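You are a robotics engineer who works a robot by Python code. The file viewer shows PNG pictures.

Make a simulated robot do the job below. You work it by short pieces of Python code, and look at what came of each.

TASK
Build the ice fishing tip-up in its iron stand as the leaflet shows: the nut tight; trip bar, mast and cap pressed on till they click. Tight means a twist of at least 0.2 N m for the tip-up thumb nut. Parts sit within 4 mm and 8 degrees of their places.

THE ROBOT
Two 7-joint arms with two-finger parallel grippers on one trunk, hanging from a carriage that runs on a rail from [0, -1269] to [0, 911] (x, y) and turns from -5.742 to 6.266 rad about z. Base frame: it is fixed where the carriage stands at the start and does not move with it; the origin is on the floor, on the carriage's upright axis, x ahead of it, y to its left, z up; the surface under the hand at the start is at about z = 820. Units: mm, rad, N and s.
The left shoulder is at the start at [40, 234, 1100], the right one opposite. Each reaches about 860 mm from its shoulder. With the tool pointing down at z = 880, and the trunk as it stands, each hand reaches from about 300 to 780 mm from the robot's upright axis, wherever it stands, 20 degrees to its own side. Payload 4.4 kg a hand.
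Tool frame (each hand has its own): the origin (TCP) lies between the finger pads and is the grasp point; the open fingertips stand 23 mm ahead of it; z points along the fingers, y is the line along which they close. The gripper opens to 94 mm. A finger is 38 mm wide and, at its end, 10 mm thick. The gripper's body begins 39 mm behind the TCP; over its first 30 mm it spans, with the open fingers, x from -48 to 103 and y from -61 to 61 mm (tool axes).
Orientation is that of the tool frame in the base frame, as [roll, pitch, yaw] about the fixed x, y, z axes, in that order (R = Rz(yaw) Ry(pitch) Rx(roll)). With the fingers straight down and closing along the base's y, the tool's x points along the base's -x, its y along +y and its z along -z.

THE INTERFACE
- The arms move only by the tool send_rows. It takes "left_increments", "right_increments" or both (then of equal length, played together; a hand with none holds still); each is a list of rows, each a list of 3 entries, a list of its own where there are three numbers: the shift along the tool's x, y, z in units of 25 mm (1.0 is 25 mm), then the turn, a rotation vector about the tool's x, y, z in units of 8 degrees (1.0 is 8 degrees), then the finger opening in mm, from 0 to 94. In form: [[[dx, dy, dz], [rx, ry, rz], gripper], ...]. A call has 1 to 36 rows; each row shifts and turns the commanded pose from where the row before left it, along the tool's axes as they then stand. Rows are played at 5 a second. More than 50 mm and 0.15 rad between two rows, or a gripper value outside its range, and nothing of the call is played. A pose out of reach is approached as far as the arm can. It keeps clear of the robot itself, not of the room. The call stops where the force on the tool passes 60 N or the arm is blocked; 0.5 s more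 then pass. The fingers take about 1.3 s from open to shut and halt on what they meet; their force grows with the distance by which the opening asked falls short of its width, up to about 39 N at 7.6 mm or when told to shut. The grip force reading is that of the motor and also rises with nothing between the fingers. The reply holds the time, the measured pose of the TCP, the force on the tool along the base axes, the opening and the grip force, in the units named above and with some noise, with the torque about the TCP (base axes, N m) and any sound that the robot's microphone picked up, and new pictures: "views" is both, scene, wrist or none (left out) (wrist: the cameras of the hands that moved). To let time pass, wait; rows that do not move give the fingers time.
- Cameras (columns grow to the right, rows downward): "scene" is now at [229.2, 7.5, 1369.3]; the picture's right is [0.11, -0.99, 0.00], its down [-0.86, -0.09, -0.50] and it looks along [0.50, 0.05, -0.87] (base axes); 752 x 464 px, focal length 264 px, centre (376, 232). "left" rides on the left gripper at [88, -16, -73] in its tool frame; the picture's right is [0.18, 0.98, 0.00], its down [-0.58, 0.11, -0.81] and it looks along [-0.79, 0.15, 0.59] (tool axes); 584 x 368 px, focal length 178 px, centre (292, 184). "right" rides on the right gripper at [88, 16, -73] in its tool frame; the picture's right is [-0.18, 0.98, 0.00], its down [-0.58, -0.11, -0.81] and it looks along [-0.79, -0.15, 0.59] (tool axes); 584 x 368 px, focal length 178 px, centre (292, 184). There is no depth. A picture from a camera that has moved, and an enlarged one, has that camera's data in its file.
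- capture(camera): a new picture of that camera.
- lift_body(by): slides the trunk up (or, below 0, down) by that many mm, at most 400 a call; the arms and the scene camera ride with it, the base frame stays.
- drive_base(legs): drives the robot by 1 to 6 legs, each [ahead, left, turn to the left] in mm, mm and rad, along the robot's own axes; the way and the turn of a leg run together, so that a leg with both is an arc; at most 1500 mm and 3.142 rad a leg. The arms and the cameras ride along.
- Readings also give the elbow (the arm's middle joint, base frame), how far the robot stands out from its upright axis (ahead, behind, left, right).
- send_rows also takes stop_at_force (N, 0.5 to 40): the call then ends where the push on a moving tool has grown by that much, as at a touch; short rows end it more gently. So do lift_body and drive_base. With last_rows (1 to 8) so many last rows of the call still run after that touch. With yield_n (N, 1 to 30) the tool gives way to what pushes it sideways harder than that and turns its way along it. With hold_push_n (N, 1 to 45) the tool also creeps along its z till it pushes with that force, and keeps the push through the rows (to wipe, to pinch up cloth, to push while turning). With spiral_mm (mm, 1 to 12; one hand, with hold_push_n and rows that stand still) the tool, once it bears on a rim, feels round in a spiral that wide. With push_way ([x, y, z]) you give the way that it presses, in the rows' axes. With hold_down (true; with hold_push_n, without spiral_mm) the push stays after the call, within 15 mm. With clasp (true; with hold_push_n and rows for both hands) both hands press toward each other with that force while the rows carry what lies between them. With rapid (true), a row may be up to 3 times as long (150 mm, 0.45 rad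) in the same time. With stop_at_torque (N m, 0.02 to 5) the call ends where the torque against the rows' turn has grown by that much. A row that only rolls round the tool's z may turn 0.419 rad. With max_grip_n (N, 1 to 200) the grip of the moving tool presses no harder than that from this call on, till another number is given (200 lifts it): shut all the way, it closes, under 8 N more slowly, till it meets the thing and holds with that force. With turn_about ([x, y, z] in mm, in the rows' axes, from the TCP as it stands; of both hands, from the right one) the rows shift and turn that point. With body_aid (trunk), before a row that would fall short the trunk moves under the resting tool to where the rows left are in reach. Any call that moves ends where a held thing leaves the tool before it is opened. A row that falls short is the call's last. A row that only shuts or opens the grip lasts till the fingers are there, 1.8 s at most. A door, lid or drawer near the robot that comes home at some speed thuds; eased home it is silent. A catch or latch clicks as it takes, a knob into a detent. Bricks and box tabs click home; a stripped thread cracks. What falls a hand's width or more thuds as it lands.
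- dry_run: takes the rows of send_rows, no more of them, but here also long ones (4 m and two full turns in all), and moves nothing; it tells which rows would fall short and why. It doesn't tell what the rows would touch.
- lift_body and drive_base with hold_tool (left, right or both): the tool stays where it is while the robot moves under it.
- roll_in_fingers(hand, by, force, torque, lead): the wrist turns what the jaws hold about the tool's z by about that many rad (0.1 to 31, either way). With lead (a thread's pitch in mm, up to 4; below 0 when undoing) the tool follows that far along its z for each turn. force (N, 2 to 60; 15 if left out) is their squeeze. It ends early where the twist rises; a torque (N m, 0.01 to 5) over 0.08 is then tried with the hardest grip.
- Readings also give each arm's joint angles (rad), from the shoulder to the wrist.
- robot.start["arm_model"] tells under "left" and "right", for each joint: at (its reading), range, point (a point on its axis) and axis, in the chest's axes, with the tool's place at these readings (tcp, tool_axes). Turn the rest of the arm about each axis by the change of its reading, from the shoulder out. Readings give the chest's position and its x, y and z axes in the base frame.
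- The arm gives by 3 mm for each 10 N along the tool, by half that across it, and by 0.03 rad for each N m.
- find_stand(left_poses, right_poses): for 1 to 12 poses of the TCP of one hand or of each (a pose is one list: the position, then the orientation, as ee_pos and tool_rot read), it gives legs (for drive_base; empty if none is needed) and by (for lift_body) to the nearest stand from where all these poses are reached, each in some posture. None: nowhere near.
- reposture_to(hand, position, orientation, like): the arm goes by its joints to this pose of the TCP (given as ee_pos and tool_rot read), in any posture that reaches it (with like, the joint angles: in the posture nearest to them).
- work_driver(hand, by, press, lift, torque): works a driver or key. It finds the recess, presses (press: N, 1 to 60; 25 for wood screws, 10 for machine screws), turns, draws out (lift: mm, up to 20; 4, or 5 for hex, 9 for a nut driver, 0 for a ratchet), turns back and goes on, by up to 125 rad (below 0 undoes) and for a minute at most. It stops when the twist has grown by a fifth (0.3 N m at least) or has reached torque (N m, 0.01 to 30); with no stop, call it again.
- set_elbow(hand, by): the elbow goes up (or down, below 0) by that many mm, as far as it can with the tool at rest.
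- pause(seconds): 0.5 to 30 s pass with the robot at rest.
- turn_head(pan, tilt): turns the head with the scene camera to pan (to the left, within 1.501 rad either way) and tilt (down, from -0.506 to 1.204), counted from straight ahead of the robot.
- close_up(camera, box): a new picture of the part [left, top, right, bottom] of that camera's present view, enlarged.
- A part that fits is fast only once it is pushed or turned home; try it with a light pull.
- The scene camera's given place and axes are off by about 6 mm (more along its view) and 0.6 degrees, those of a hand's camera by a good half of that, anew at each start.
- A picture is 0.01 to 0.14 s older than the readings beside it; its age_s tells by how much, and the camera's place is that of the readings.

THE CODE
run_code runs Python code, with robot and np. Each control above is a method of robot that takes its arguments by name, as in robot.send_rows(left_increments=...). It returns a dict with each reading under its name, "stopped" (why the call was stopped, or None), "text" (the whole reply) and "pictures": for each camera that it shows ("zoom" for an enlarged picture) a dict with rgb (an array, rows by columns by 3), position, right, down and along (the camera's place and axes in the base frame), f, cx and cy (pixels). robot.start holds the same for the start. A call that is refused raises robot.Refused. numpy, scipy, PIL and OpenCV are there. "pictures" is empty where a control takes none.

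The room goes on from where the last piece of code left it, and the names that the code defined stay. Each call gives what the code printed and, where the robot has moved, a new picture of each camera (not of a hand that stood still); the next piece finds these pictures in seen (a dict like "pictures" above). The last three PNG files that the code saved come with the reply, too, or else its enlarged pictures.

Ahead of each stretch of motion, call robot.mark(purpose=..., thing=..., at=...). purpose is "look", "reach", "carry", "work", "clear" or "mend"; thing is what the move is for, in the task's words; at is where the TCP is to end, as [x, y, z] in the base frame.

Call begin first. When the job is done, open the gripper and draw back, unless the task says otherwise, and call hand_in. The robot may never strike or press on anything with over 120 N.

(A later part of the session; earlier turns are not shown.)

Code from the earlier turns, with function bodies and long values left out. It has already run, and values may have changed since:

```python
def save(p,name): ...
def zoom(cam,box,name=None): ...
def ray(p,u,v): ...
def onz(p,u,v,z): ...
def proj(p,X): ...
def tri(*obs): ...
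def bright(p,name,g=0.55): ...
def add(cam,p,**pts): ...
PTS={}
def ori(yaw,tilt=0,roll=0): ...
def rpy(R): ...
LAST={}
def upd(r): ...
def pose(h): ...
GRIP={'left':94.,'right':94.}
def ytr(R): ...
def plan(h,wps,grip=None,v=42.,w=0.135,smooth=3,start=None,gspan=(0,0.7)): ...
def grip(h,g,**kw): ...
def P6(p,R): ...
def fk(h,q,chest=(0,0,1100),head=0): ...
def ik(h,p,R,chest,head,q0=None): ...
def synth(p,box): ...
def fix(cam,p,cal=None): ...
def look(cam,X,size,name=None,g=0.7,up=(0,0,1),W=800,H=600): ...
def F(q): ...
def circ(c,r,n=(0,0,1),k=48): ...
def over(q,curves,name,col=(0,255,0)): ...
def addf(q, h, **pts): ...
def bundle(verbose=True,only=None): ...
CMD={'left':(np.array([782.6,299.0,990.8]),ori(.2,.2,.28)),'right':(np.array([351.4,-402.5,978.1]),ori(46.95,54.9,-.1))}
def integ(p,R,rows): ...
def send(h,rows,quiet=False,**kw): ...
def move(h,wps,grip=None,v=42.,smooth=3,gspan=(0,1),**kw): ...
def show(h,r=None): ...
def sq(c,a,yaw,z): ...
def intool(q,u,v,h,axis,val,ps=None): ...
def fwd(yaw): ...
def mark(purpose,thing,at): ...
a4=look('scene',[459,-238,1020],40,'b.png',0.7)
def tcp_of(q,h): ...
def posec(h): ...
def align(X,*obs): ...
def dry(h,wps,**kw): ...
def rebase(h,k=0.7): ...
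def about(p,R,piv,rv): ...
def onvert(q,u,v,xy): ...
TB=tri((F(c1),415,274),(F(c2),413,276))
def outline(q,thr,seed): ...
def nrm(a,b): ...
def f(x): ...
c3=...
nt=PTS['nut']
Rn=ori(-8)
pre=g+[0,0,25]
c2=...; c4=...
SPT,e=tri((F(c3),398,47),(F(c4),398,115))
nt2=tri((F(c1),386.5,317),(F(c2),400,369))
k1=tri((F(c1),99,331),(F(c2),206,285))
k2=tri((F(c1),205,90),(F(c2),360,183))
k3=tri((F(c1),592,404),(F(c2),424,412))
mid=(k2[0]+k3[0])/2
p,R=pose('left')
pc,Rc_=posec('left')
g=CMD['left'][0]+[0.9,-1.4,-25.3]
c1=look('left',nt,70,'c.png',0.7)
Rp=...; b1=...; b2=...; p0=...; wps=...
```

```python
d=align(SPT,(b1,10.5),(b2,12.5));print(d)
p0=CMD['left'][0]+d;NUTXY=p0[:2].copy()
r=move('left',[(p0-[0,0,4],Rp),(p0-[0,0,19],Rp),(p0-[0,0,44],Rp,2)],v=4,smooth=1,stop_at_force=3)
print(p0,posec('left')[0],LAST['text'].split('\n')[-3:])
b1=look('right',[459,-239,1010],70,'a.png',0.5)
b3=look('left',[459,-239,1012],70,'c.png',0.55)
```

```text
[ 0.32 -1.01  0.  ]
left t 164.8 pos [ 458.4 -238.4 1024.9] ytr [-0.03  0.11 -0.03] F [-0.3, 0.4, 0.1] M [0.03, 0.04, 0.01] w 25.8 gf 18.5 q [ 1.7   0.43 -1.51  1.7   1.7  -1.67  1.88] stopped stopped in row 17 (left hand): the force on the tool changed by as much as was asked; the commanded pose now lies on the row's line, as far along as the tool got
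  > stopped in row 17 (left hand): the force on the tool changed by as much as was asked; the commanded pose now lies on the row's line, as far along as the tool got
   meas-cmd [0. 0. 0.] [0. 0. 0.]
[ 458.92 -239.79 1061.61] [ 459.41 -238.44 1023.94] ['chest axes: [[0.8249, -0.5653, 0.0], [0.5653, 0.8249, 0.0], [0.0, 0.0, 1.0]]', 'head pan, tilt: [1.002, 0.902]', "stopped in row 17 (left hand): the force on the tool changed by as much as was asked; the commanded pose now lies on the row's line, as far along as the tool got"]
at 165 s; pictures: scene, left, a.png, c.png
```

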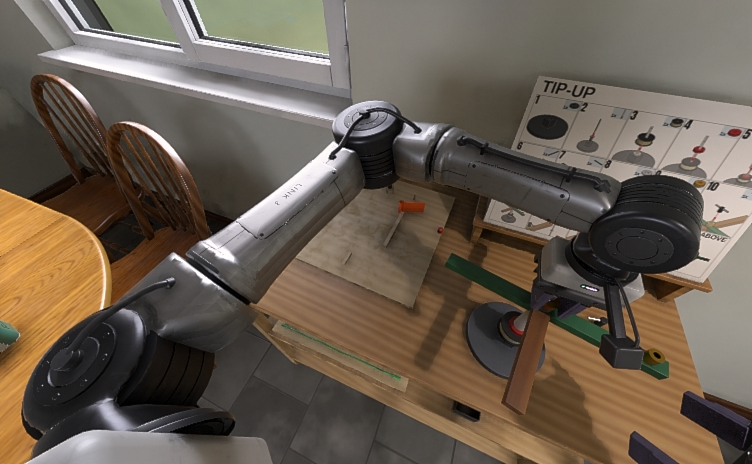

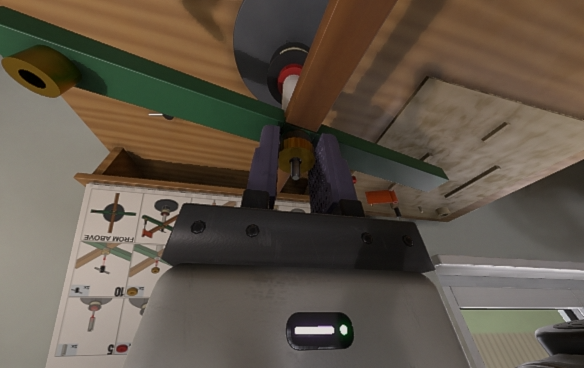

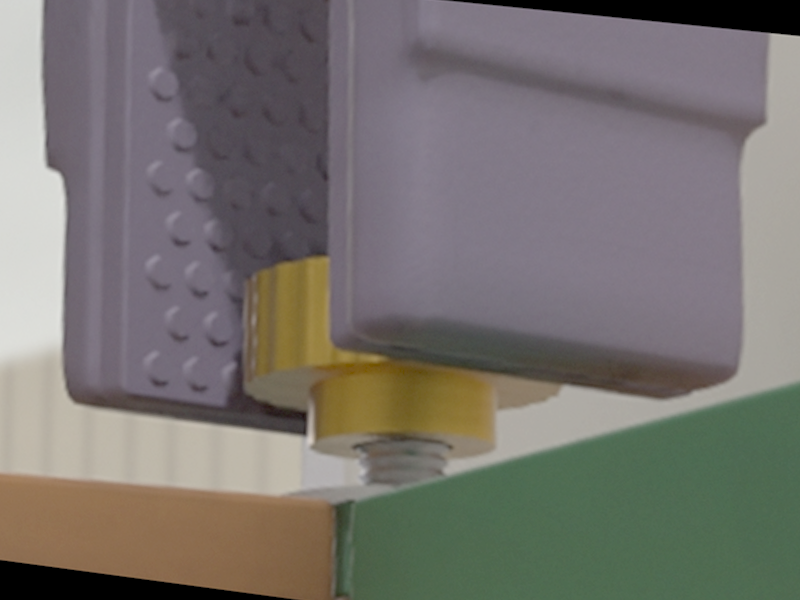

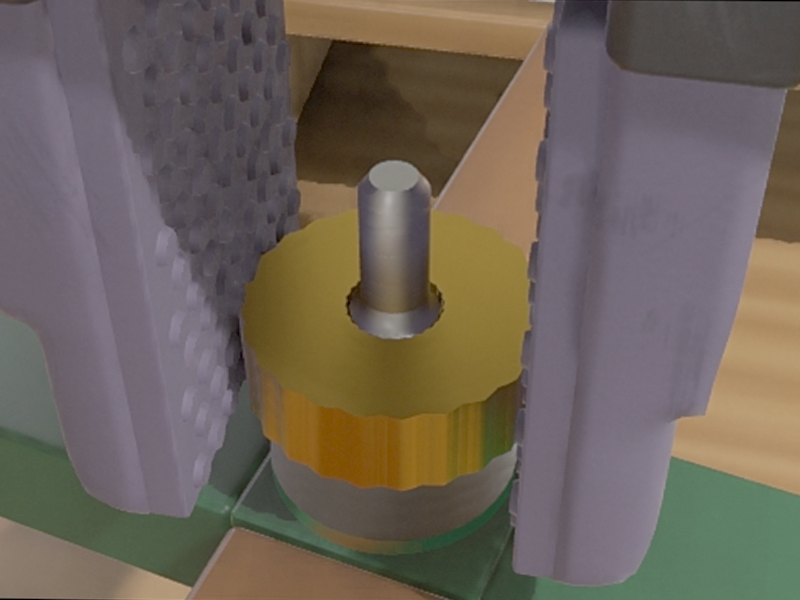

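```python
e0=look('scene',[459,-239,985],380)
mark('work','screw the thumb nut down',[458.6,-238.8,1020])
r=upd(robot.roll_in_fingers(hand='left',by=12.6,force=15,torque=0.3,lead=1.25));show('left')
b1=look('right',[459,-239,1010],70,'a.png',0.5)
b3=look('left',[459,-239,1012],70,'c.png',0.55)
```

```text
left t 192.1 pos [ 458.  -238.5 1021.5] ytr [177.88  -0.06  -0.15] F [0.0, 0.0, 0.0] M [0.0, 0.03, 0.01] w 41.4 gf 0.1 q [ 1.41  0.36 -1.12  1.7   1.46 -1.98 -1.3 ] stopped None
  > left_mean force: [-0.03, -0.07, 0.2]
  > right_mean force: [0.1, -0.18, -0.05]
  > fingers rolled: 12.601
  > strokes: 5
at 192 s; pictures: scene, left, a.png, c.png
```

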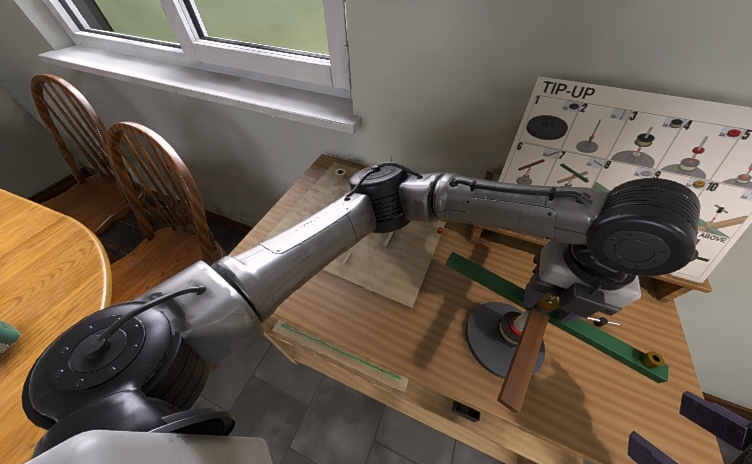

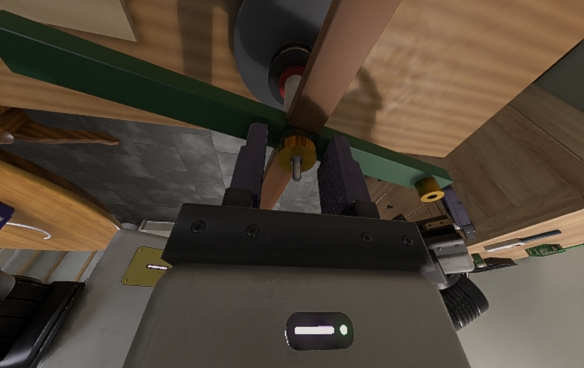

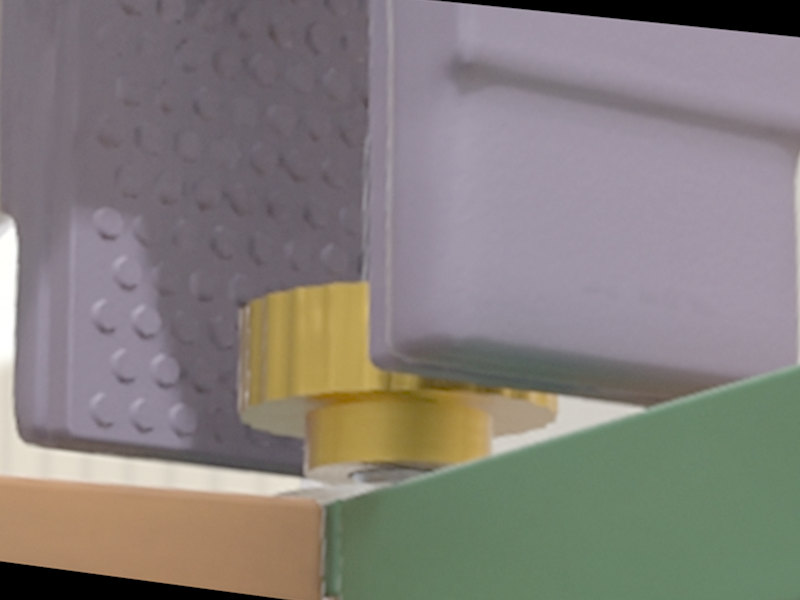

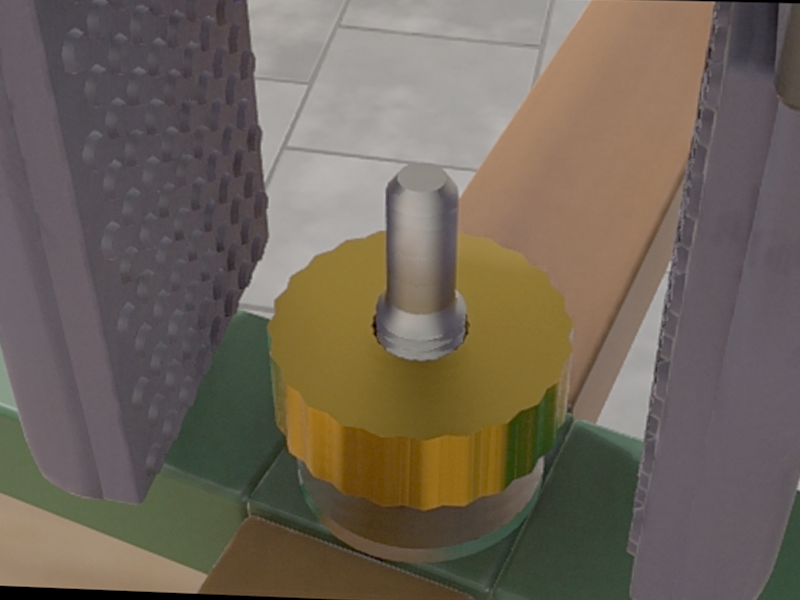

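```python
print(LAST['left_elbow'])
c4=look('scene',[310,-205,989],70,'b.png',0.6)
mark('work','tighten the thumb nut',[458.6,-238.8,1019])
r=upd(robot.roll_in_fingers(hand='left',by=19,force=15,torque=0.3,lead=1.25));show('left')
b1=look('right',[459,-239,1005],70,'a.png',0.5)
c5=look('scene',[310,-205,989],70,'c.png',0.6)
```

```text
[521.8, 55.9, 1056.3]
left t 236.4 pos [ 458.7 -239.1 1020.5] ytr [-155.36   -0.4    -0.66] F [-1.2, 0.5, -1.0] M [-0.02, 0.01, 0.03] w 41.5 gf 0.0 q [ 1.39  0.35 -1.09  1.7   1.44 -2.01 -0.83] stopped the twist at the wrist rose to the torque asked for
  > left_mean force: [-0.04, -0.24, -0.02]
  > right_mean force: [-0.24, -0.05, -0.1]
  > fingers rolled: 13.02
  > strokes: 7
  > stopped: the twist at the wrist rose to the torque asked for
at 236 s; pictures: scene, left, b.png, a.png, c.png
```

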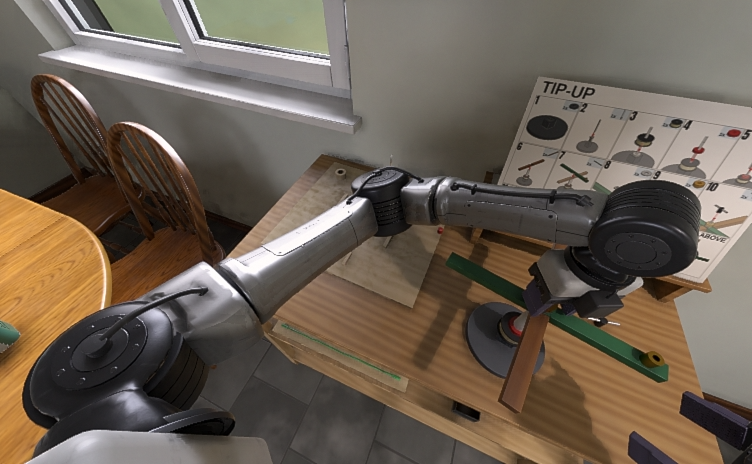

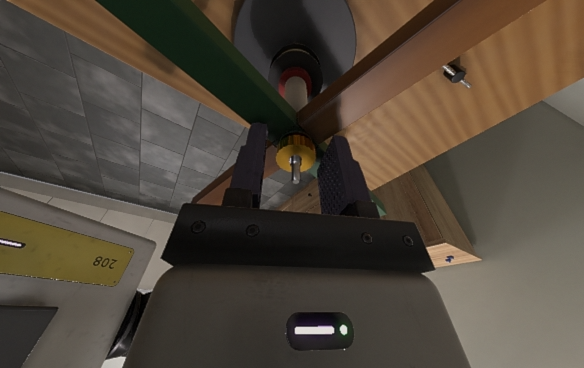

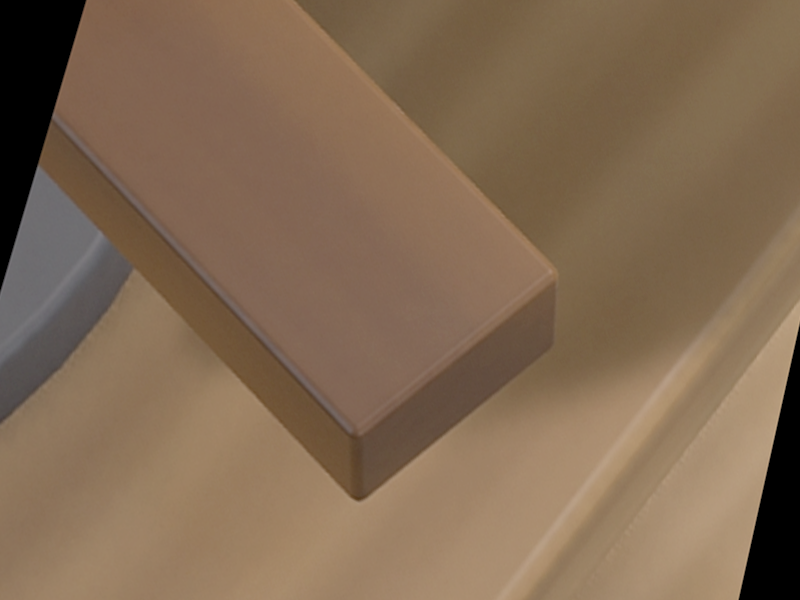

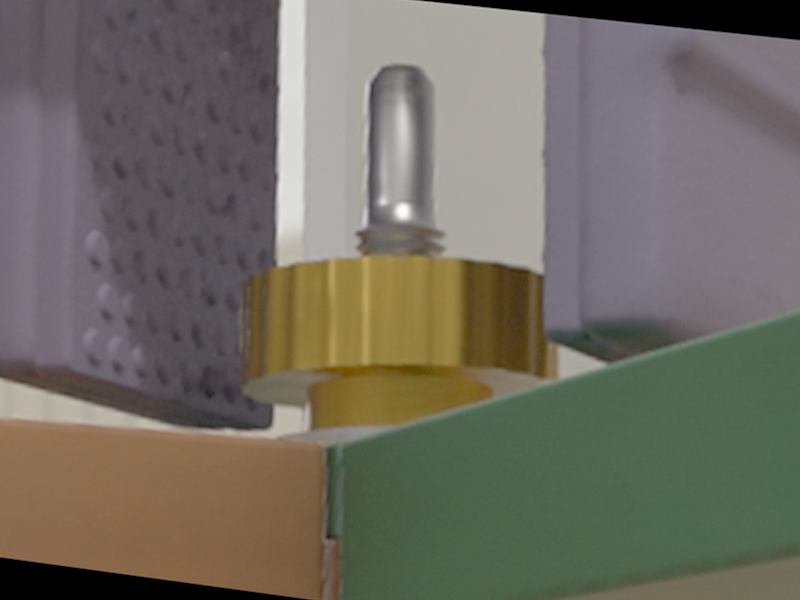

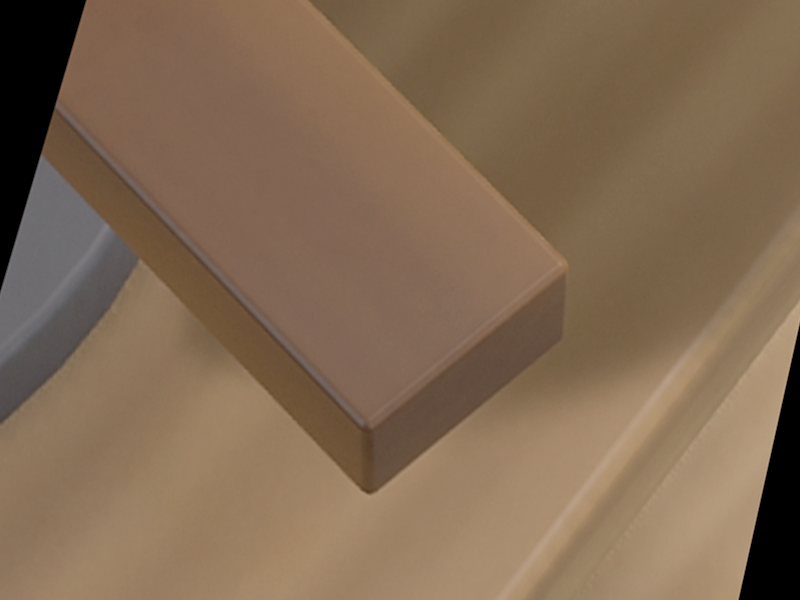

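```python
C=(onz(F(c5),369,428,989)+onz(F(c5),569,263,989))/2;print('brown yaw',np.degrees(np.arctan2(*(np.array([457.9,-239.5,0])-C)[[1,0]])))
mark('clear','thumb nut',[458.7,-239.1,1170])
r=upd(robot.lift_body(by=150));show('left')
mark('reach','trip bar',[569,-423,848])
r=upd(robot.drive_base(legs=[[84.7,-123.8,0]]));print(r['text'])
CMD['left']=pose('left');CMD['right']=pose('right');GRIP['left']=41.5
e1=look('scene',[459,-270,985],400,'a.png',0.6)
e2=look('scene',[430,-375,995],90,'b.png',0.6)
e3=look('left',[459,-239,1005],70,'c.png',0.6)
```

```text
brown yaw -12.487433328355204
left t 239.0 pos [ 457.5 -239.4 1169.5] ytr [-155.36   -0.4    -0.66] F [-0.4, 0.8, -0.1] M [-0.01, -0.01, 0.03] w 41.5 gf 0.0 q [ 1.39  0.35 -1.1   1.69  1.44 -2.01 -0.84] stopped None
time: 240.7
left_ee_pos: [458.2, -387.3, 1171.1]
left_tool_rot: [-3.13, -0.007, 0.43]
left_ft_force: [-0.5, -0.1, 0.3]
left_moment: [-0.02, 0.03, 0.02]
left_gripper_width: 41.5
left_grip_force: 0.1
left_joint angles: [1.389, 0.347, -1.094, 1.693, 1.44, -2.009, -0.834]
left_elbow: [517.1, -96.5, 1202.8]
right_ee_pos: [350.5, -550.3, 1127.8]
right_tool_rot: [-3.14, 0.957, -2.323]
right_ft_force: [-1.0, 1.4, -0.5]
right_moment: [-0.01, -0.01, 0.0]
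right_gripper_width: 94.0
right_grip_force: 0.0
right_joint angles: [1.159, 0.88, -1.114, 1.902, 1.848, -0.935, -0.59]
right_elbow: [-49.5, -724.4, 1161.4]
trunk travel left (down, up): [-470.0, 300.0]
robot x, y, heading: [-1.2, -149.0, -0.6]
stands out: [580.0, 94.0, 411.0, 585.0]
chest position: [-1.1, -149.0, 1252.1]
chest axes: [[0.8247, -0.5656, -0.0002], [0.5656, 0.8247, -0.0002], [0.0002, 0.0001, 1.0]]
head pan, tilt: [1.002, 0.902]
at 241 s; pictures: scene, right, left, a.png, b.png, c.png
```

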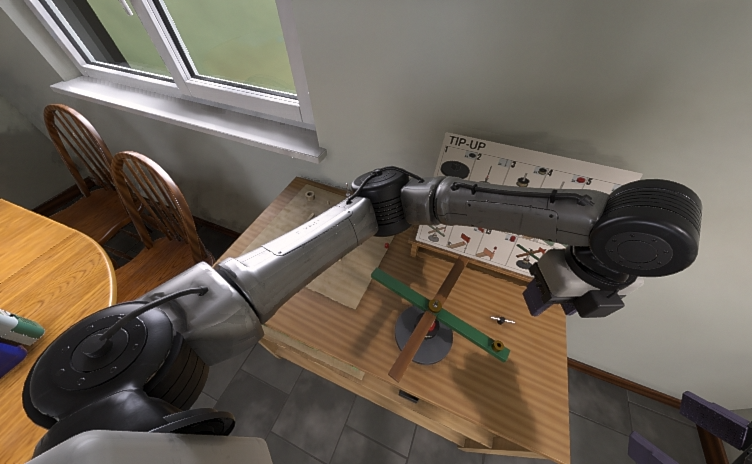

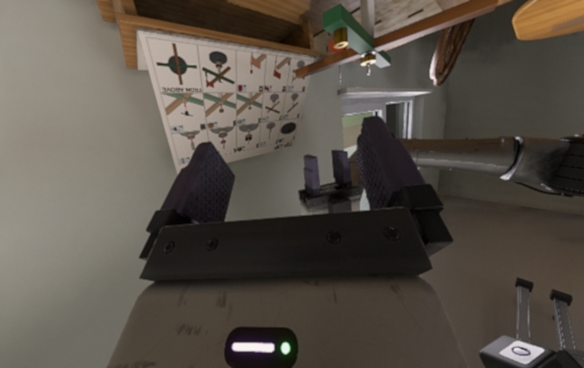

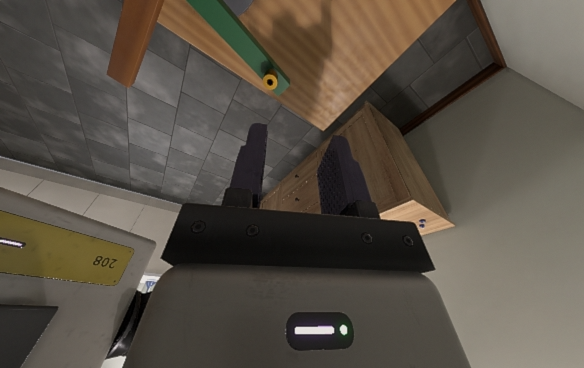

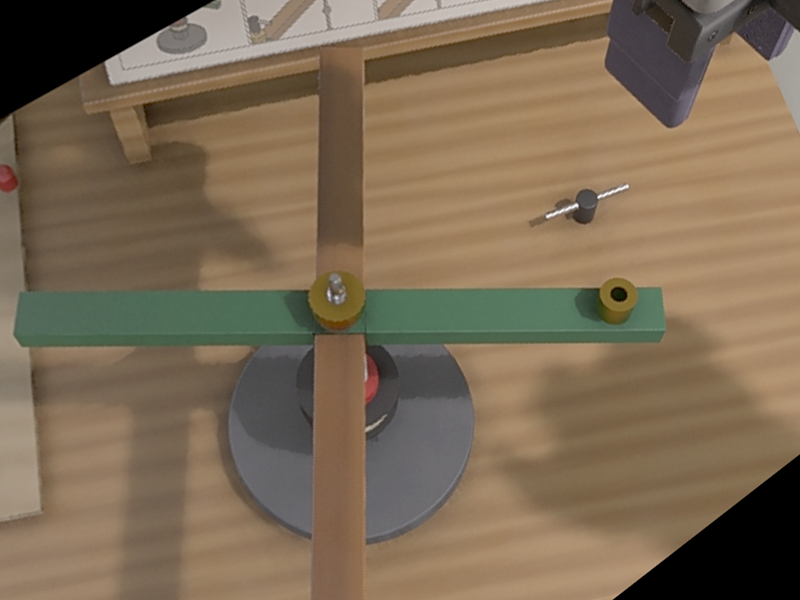

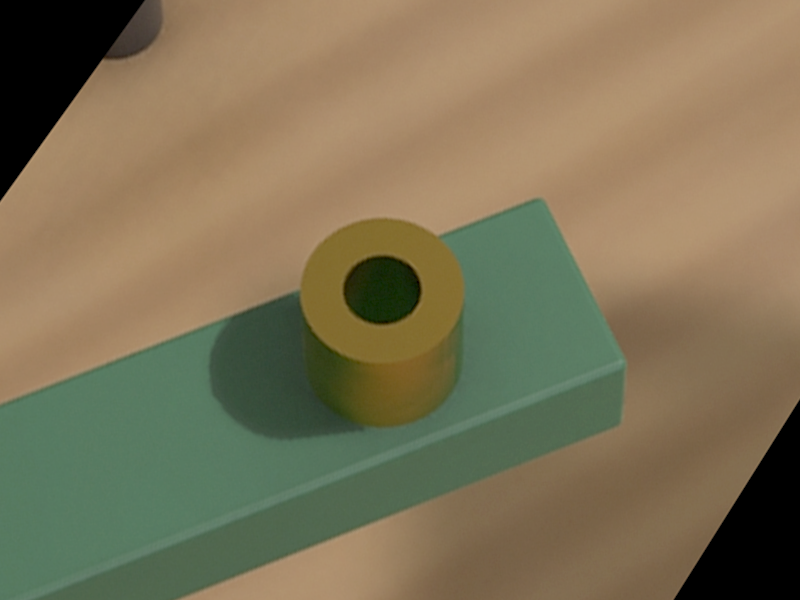

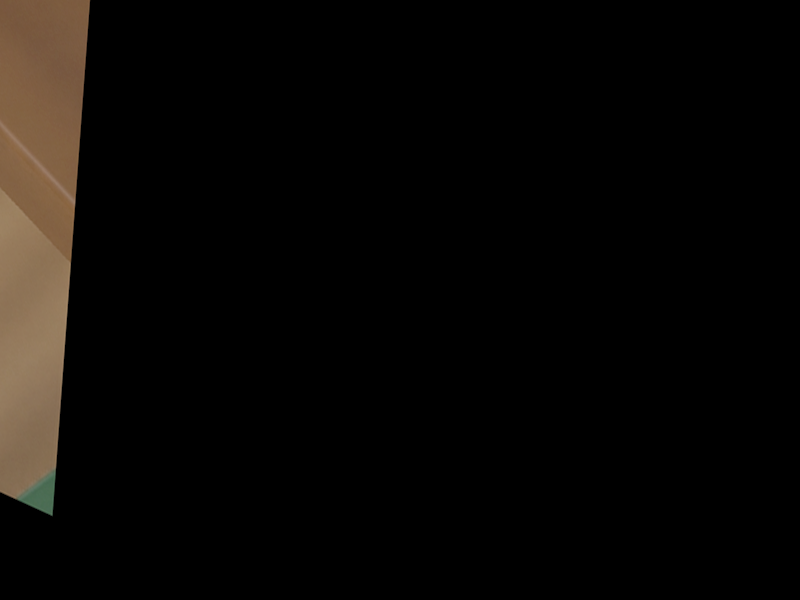

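```python
e3=look('left',[430,-375,995],90,'a.png',0.6)
e4=look('right',[430,-375,995],90,'b.png',0.6)
e5=look('scene',TB[0],90,'c.png',0.6)
G1=(onz(F(e1),20,292,989)+onz(F(e1),15,335,989))/2;G2=(onz(F(e2),541,197,989)+onz(F(e2),627,360,989))/2
GY=np.degrees(np.arctan2(*(G2-G1)[[1,0]]));print(G1,G2,GY,onz(F(e2),383,290,1005),onz(F(e1),335,278,1025.5))
zt=fwd(GY+180);RH=np.array([np.cross([0,0,1],zt),[0,0,1],zt]).T;print(RH,np.linalg.det(RH))
hold=np.r_[G2[:2],981]-10*zt
dry('right',[(hold-45*zt,RH),(hold,RH)])
CH=(-1,-149,1252)
print(ik('right',hold,RH,CH,-0.6,LAST['right_joint angles']))
print(ik('left',np.r_[TB[0][:2],848],ori(-80),CH,-0.6,LAST['left_joint angles']))
```

```text
[494.28 -84.41 989.  ] [ 422.38 -395.28  989.  ] -103.02187918062869 [ 427.95 -371.2  1005.  ] [ 458.35 -238.86 1025.5 ]
[[-0.97  0.    0.23]
 [ 0.23  0.    0.97]
 [ 0.    1.    0.  ]] 1.0
16 rows: every row is in reach
(array([ 0.63,  0.24, -0.74,  1.34,  2.11, -1.32,  0.12]), np.float64(0.004106783924159052), np.float64(0.6393163505224835), array([  56.96, -554.72,  968.32]))
(array([ 1.11,  0.23, -1.42,  0.98,  1.18, -1.35, -0.04]), np.float64(0.0011254381409156922), np.float64(0.633678274640872), array([ 472.68, -121.08, 1091.6 ]))
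at 241 s; pictures: scene, a.png, b.png, c.png
```

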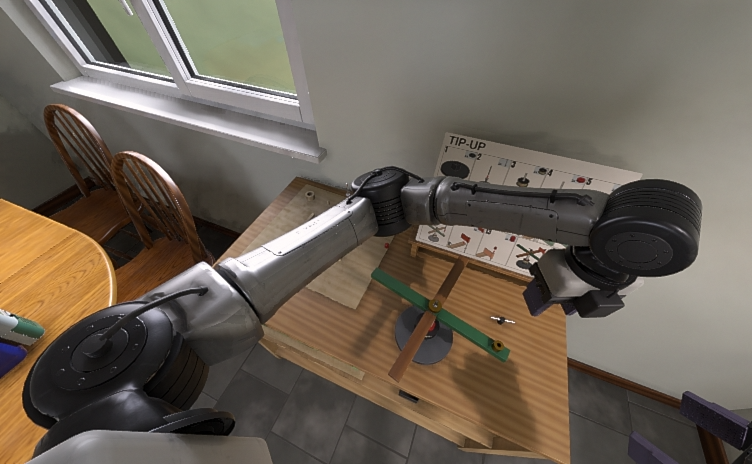

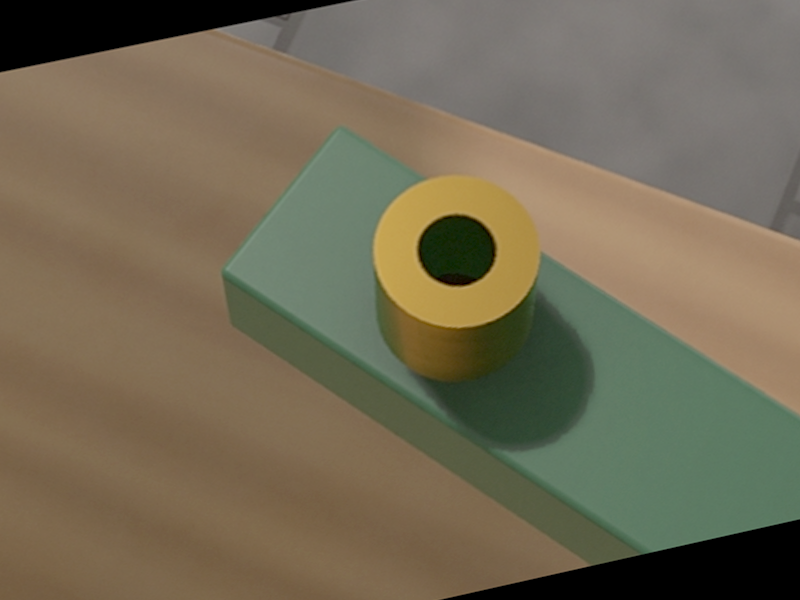

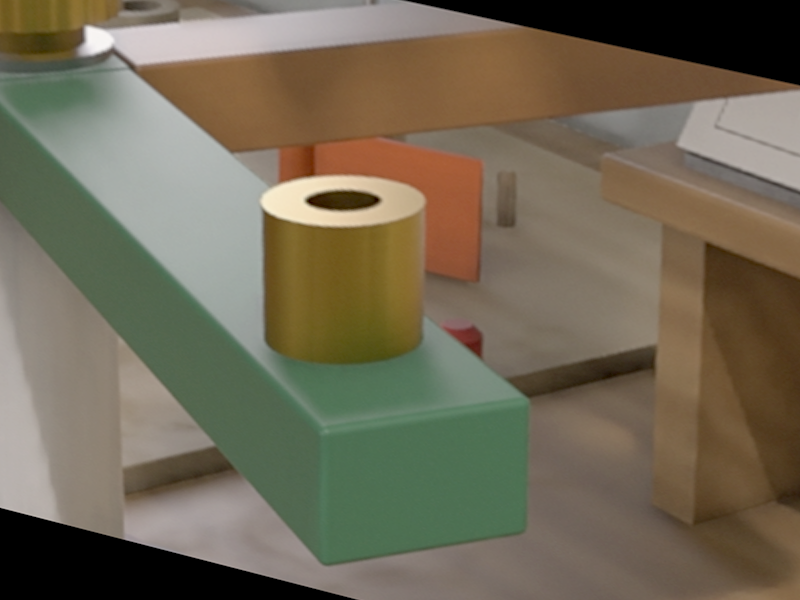

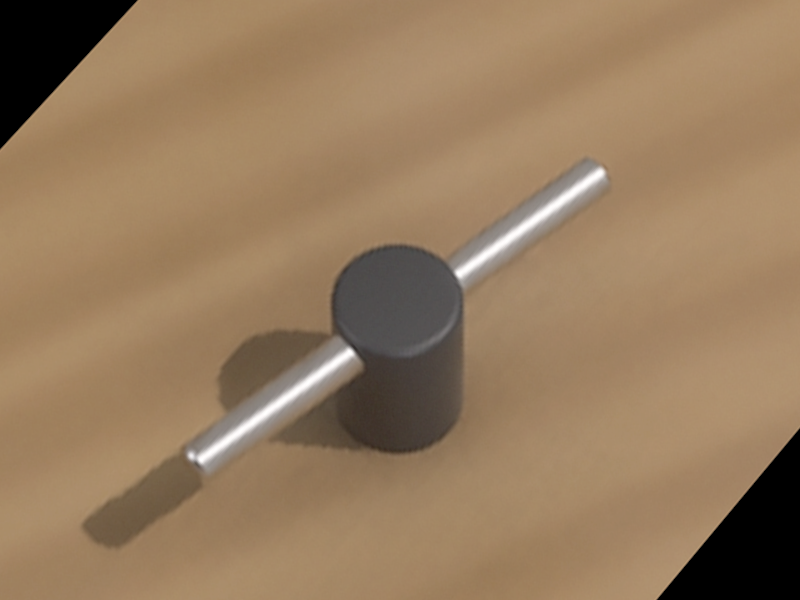

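```python
SK=tri((F(e2),383,290),(F(e3),457,250),(F(e4),343,200));Ea=tri((F(e2),541,197),(F(e3),222,272),(F(e4),529,399));Eb=tri((F(e2),627,360),(F(e3),340,126),(F(e4),322,429));print(SK,Ea,Eb)
ta=onz(F(e5),193,462,836.5);tb=onz(F(e5),599,172,836.5);ty=np.degrees(np.arctan2(*(tb-ta)[[1,0]]));print(ta,tb,ty,onz(F(e5),397,300,841))
Rt=ori(ty);g=np.r_[TB[0][:2],847];pre=g+[0,0,32]
mark('reach','trip bar',g)
r=upd(robot.set_elbow(hand='left',by=170));show('left');print(LAST['left_elbow'])
CMD['left']=pose('left');rebase('left',1)
wps=[([560,-420,1090],ori(-88)),(np.r_[g[:2],960],Rt)]
if dry('left',wps+[(g,Rt)]):
    r=move('left',wps,grip=36,smooth=2,max_grip_n=200);print(LAST['left_elbow'])
    print(ik('left',g,Rt,CH,-0.6,LAST['left_joint angles']))
```

```text
(array([ 426.67, -370.02, 1006.29]), array([0.97, 0.38, 0.79])) (array([ 432.44, -396.57,  989.92]), array([0.99, 0.44, 0.7 ])) (array([ 409.81, -391.41,  990.05]), array([1.3 , 0.61, 0.95]))
[ 564.67 -393.34  836.5 ] [ 574.25 -452.08  836.5 ] -80.73999485725169 [ 568.9  -422.22  841.  ]
left t 242.3 pos [ 458.3 -387.6 1171.3] ytr [-155.36   -0.4    -0.66] F [-0.2, 0.0, -0.3] M [0.01, 0.03, 0.0] w 41.5 gf 0.2 q [ 1.92  0.41 -1.82  1.69  1.88 -1.45 -0.88] stopped None
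[513.1, -69.1, 1365.9]
18 rows: every row is in reach
left t 245.8 pos [ 569.8 -423.4  959.7] ytr [-80.94  -0.     0.21] F [-0.3, -0.2, -0.7] M [-0.02, -0.04, 0.02] w 36.6 gf 0.1 q [ 1.61  0.26 -2.05  1.19  1.79 -1.14  0.06] stopped None
   meas-cmd [ 0.62 -0.62 -0.3 ] [ 0.03 -0.2  -0.2 ]
[510.5, -130.3, 1251.7]
(array([ 1.29,  0.22, -1.82,  0.97,  1.51, -1.16, -0.01]), np.float64(0.01060981107915919), np.float64(0.6239763512360479), array([ 487.31, -134.74, 1140.63]))
at 246 s; pictures: scene, left
```

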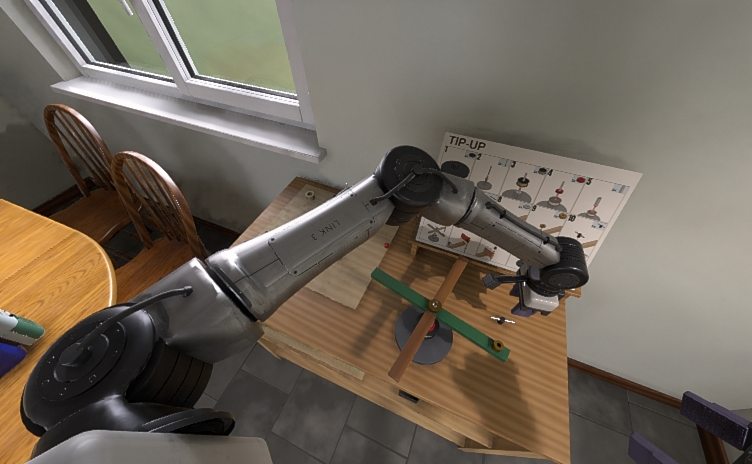

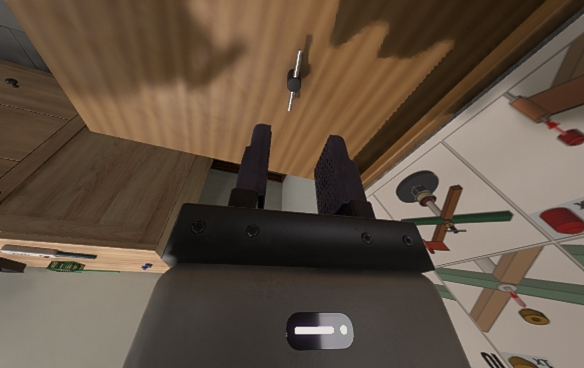

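```python
c1=look('left',TB[0],90,'a.png',0.6)
```

```text
at 246 s; pictures: a.png
```

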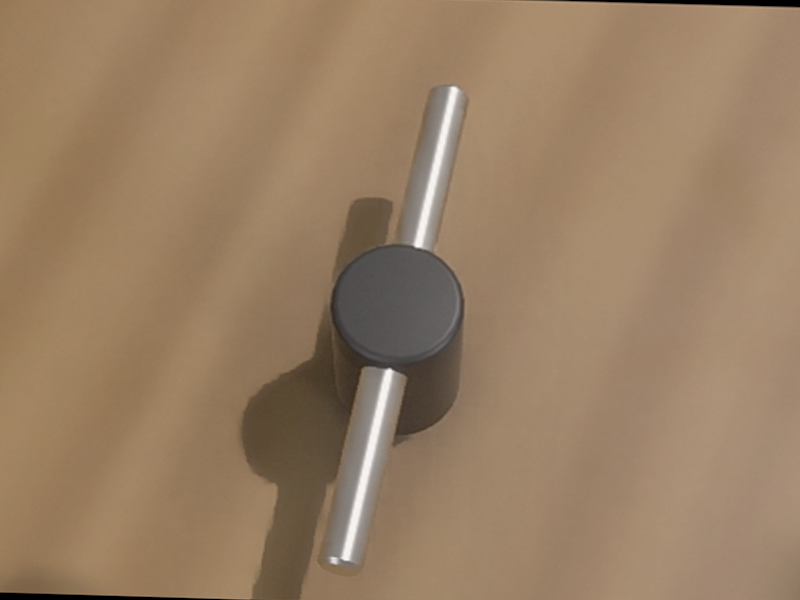

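```python
hub=tri((F(c1),398,305),(F(e5),397,300));print(hub,np.degrees(np.arctan2(*(onz(F(c1),449,94,836.5)-onz(F(c1),340,567,836.5))[[1,0]])))
rebase('left');g=np.r_[hub[0][:2],847]
mark('reach','trip bar',g)
r=move('left',[(g+[0,0,25],Rt),(g,Rt,12)],v=30,smooth=2);print(LAST['left_elbow'])
r=grip('left',0)
c2=look('left',hub[0],80,'c.png',0.6)
if 12<LAST['left_gripper_width']<16:
    Rp=ori(-102.2);hv=SPT+[0,0,27+9];p0=CMD['left'][0]
    wps=[(p0+[0,0,25],Rt,18),([560,-410,1040],ori(-83)),(hv+[14,-24,16],Rp),(hv,Rp,20)]
    if dry('left',wps+[(hv-[0,0,30],Rp)]):
        mark('carry','trip bar',hv-[0,0,22]);r=move('left',wps,smooth=2)
```

```text
(array([ 569.23, -422.28,  840.18]), array([0.19, 0.19])) -80.69488239776757
left t 247.9 pos [ 569.5 -424.4  846.5] ytr [-80.48  -0.11   0.15] F [-0.4, 0.5, 0.7] M [0.03, -0.03, 0.0] w 36.6 gf 0.2 q [ 1.4   0.18 -2.09  0.97  1.75 -1.02 -0.02] stopped None
   meas-cmd [ 0.27 -2.12 -0.5 ] [ 0.14 -0.13  0.26]
[484.4, -152.7, 1172.3]
left t 248.6 pos [ 569.5 -424.3  846.4] ytr [-80.48  -0.11   0.15] F [0.4, 0.9, -0.4] M [0.0, -0.01, 0.05] w 14.0 gf 38.8 q [ 1.4   0.18 -2.09  0.97  1.75 -1.02 -0.02] stopped None
  > left_mean force: [-0.06, -0.1, 0.13]
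  > right_mean force: [-0.02, 0.09, 0.01]
   meas-cmd [ 0.27 -2.02 -0.6 ] [ 0.14 -0.13  0.26]
15 rows: every row is in reach
left t 251.9 pos [ 458.8 -239.1 1060.5] ytr [-101.79    0.17    0.15] F [0.9, 0.2, -0.3] M [0.01, 0.02, -0.01] w 13.9 gf 38.9 q [ 1.93  0.74 -2.12  2.14  1.65 -1.18  0.13] stopped None
   meas-cmd [ 0.21 -0.32 -1.11] [-0.2  -0.11  0.41]
at 252 s; pictures: scene, left, c.png
```

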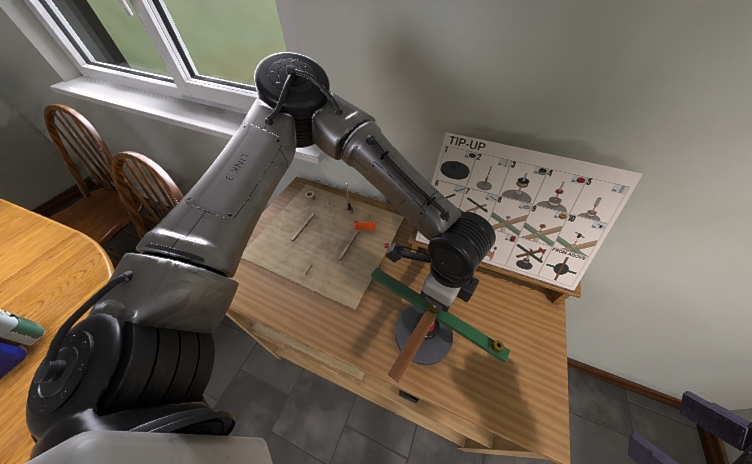

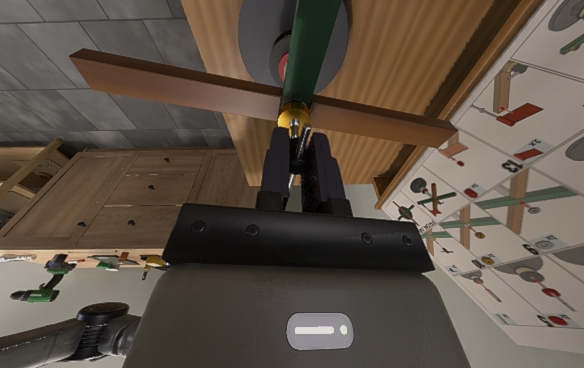

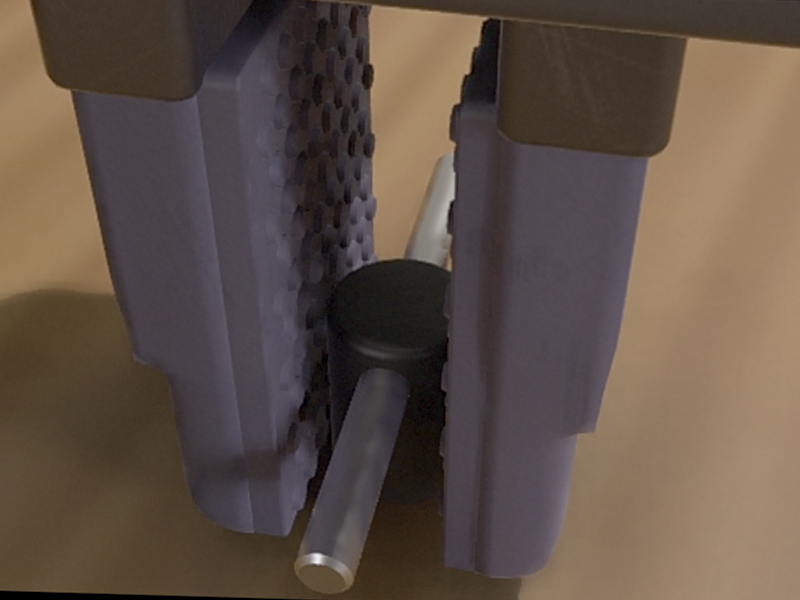

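```python
zt=fwd(77.3);RH=np.array([np.cross([0,0,1],zt),[0,0,1],zt]).T
END=np.array([421.6,-394.5,981.5]);hold=END-10.5*zt
rebase('right',1)
wps=[(hold-70*zt+[0,0,15],RH),(hold-28*zt,RH,22)]
if dry('right',wps+[(hold,RH)]):
    mark('reach','green rail end, to steady it',hold);r=move('right',wps,grip=40,smooth=2)
    b1=look('right',END+[0,0,5],110,'a.png',0.6)
    b2=look('scene',END,140,'b.png',0.6)
    b3=look('right',SPT+[0,0,8],70,'c.png',0.5)
```

```text
18 rows: every row is in reach
right t 255.4 pos [ 413.7 -433.1  980.7] ytr [-12.98  -0.    89.99] F [0.0, 0.7, -0.1] M [0.03, 0.02, -0.02] w 40.8 gf 0.1 q [ 0.81  0.4  -1.07  1.31  2.46 -1.2  -0.06] stopped None
   meas-cmd [ 0.56 -1.04 -0.8 ] [-0.01  0.   -0.28]
at 255 s; pictures: scene, right, a.png, b.png, c.png
```

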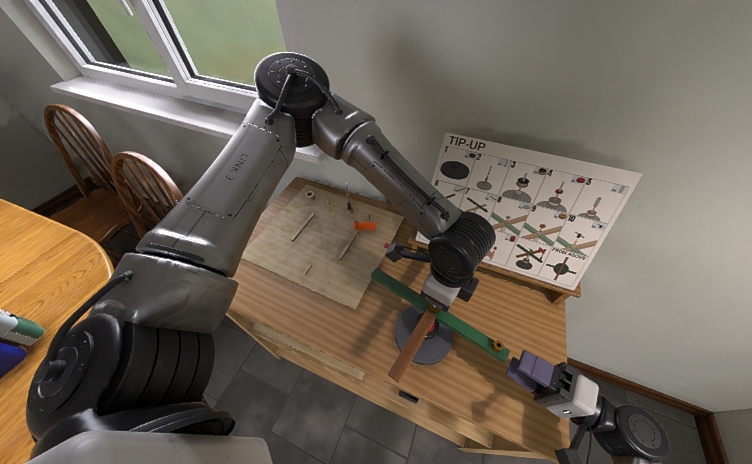

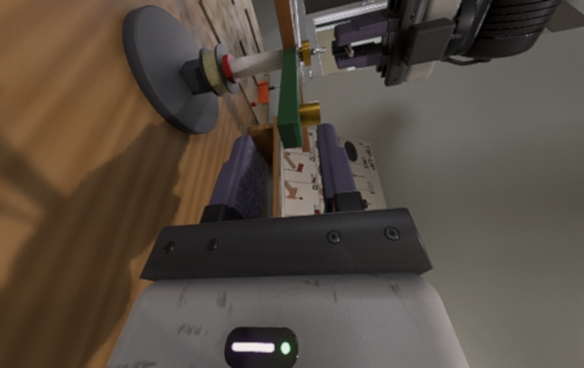

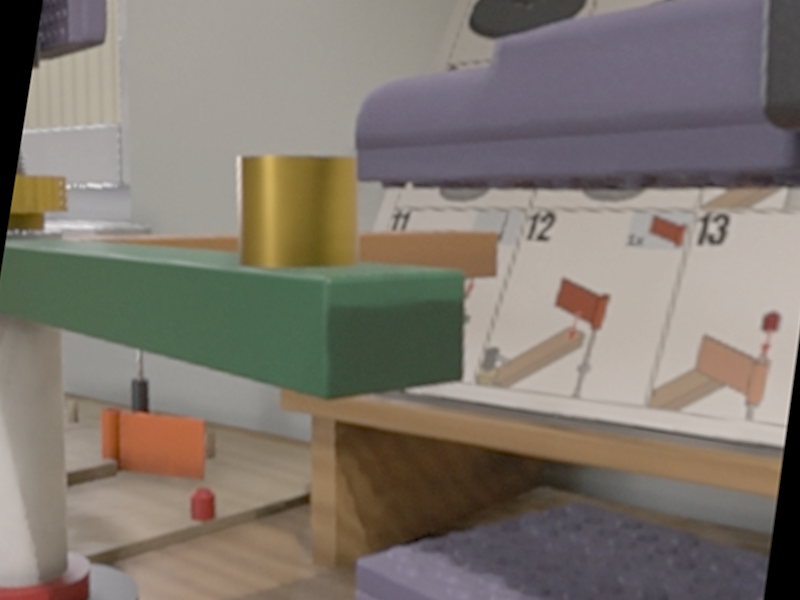

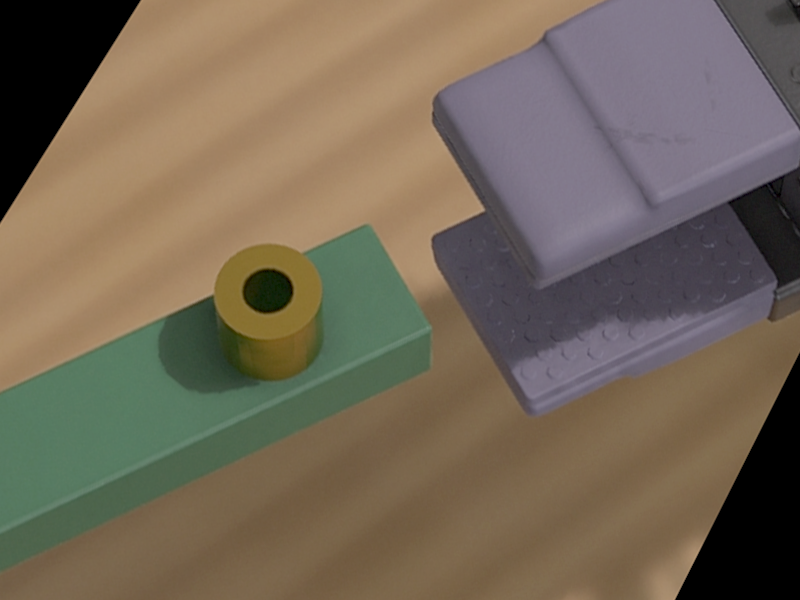

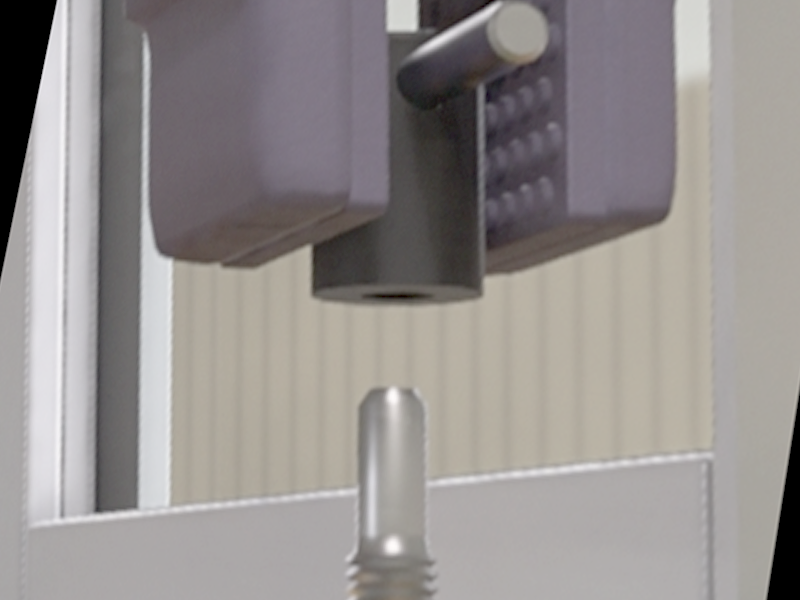

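```python
b4=look('left',SPT+[0,0,14],65,'a.png',0.45)
b5=look('scene',SPT+[0,0,14],110,'b.png',0.55)
```

```text
at 255 s; pictures: a.png, b.png
```

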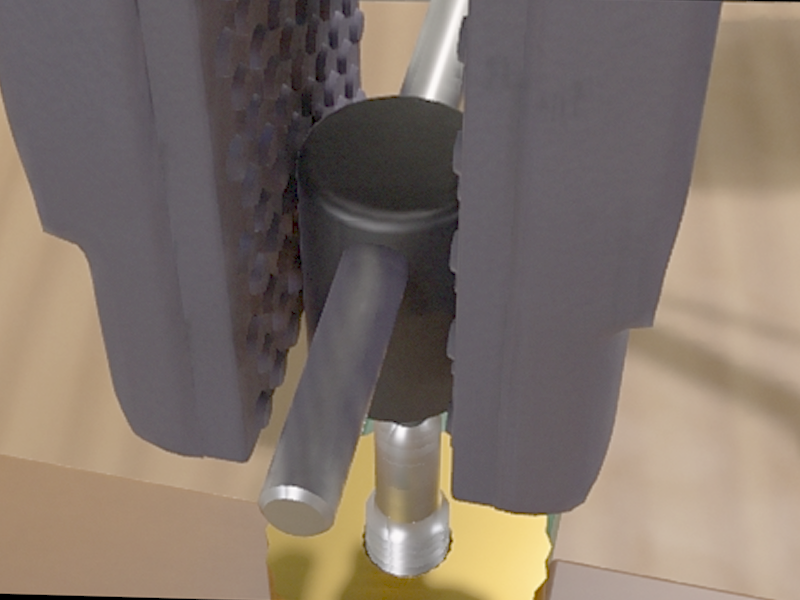

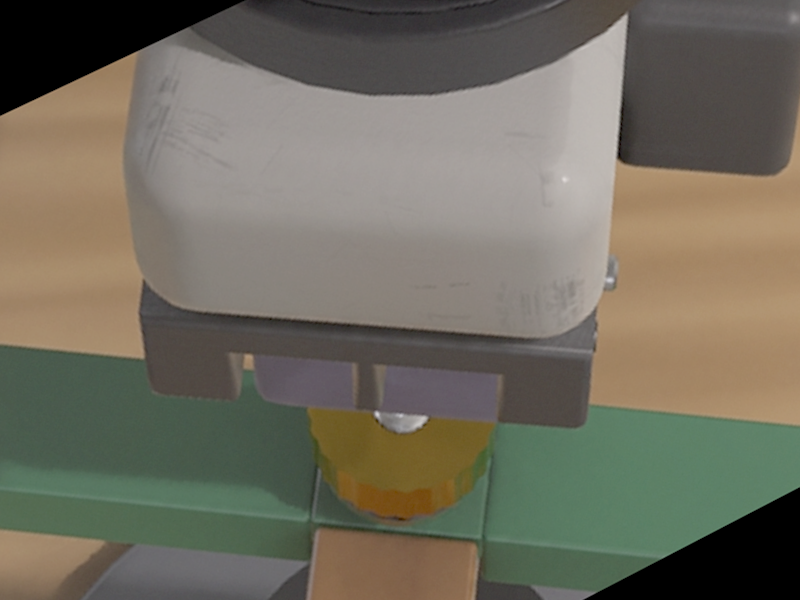

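```python
d=align(SPT,(b3,-5),(b4,9.5));print(d)
zb=1025.6+8.2+17.5;print('bar yaw',np.degrees(np.arctan2(*(onz(F(b4),432,98,zb)-onz(F(b4),297,510,zb))[[1,0]])))
p0=CMD['left'][0]+d;print(p0,posec('left')[0])
mark('work','press the trip bar on',p0-[0,0,23])
r=move('left',[(p0-[0,0,3],Rp),(p0-[0,0,25],Rp,2)],v=3,smooth=1,stop_at_force=5)
b3=look('right',SPT+[0,0,0],70,'c.png',0.5)
```

```text
[-0.83 -0.54  0.  ]
bar yaw -102.1170257485801
[ 457.77 -239.32 1061.61] [ 458.26 -240.36 1060.58]
left t 258.7 pos [ 458.5 -239.6 1040.2] ytr [-101.79    0.06    0.09] F [-0.1, 0.0, 0.0] M [0.06, 0.0, 0.01] w 13.9 gf 39.2 q [ 1.89  0.74 -2.13  2.13  1.6  -1.16  0.14] stopped stopped in row 14 (left hand): the force on the tool changed by as much as was asked; the commanded pose now lies on the row's line, as far along as the tool got
  > heard: snap
  > stopped in row 14 (left hand): the force on the tool changed by as much as was asked; the commanded pose now lies on the row's line, as far along as the tool got
   meas-cmd [0. 0. 0.] [0. 0. 0.]
at 259 s; pictures: scene, left, c.png
```

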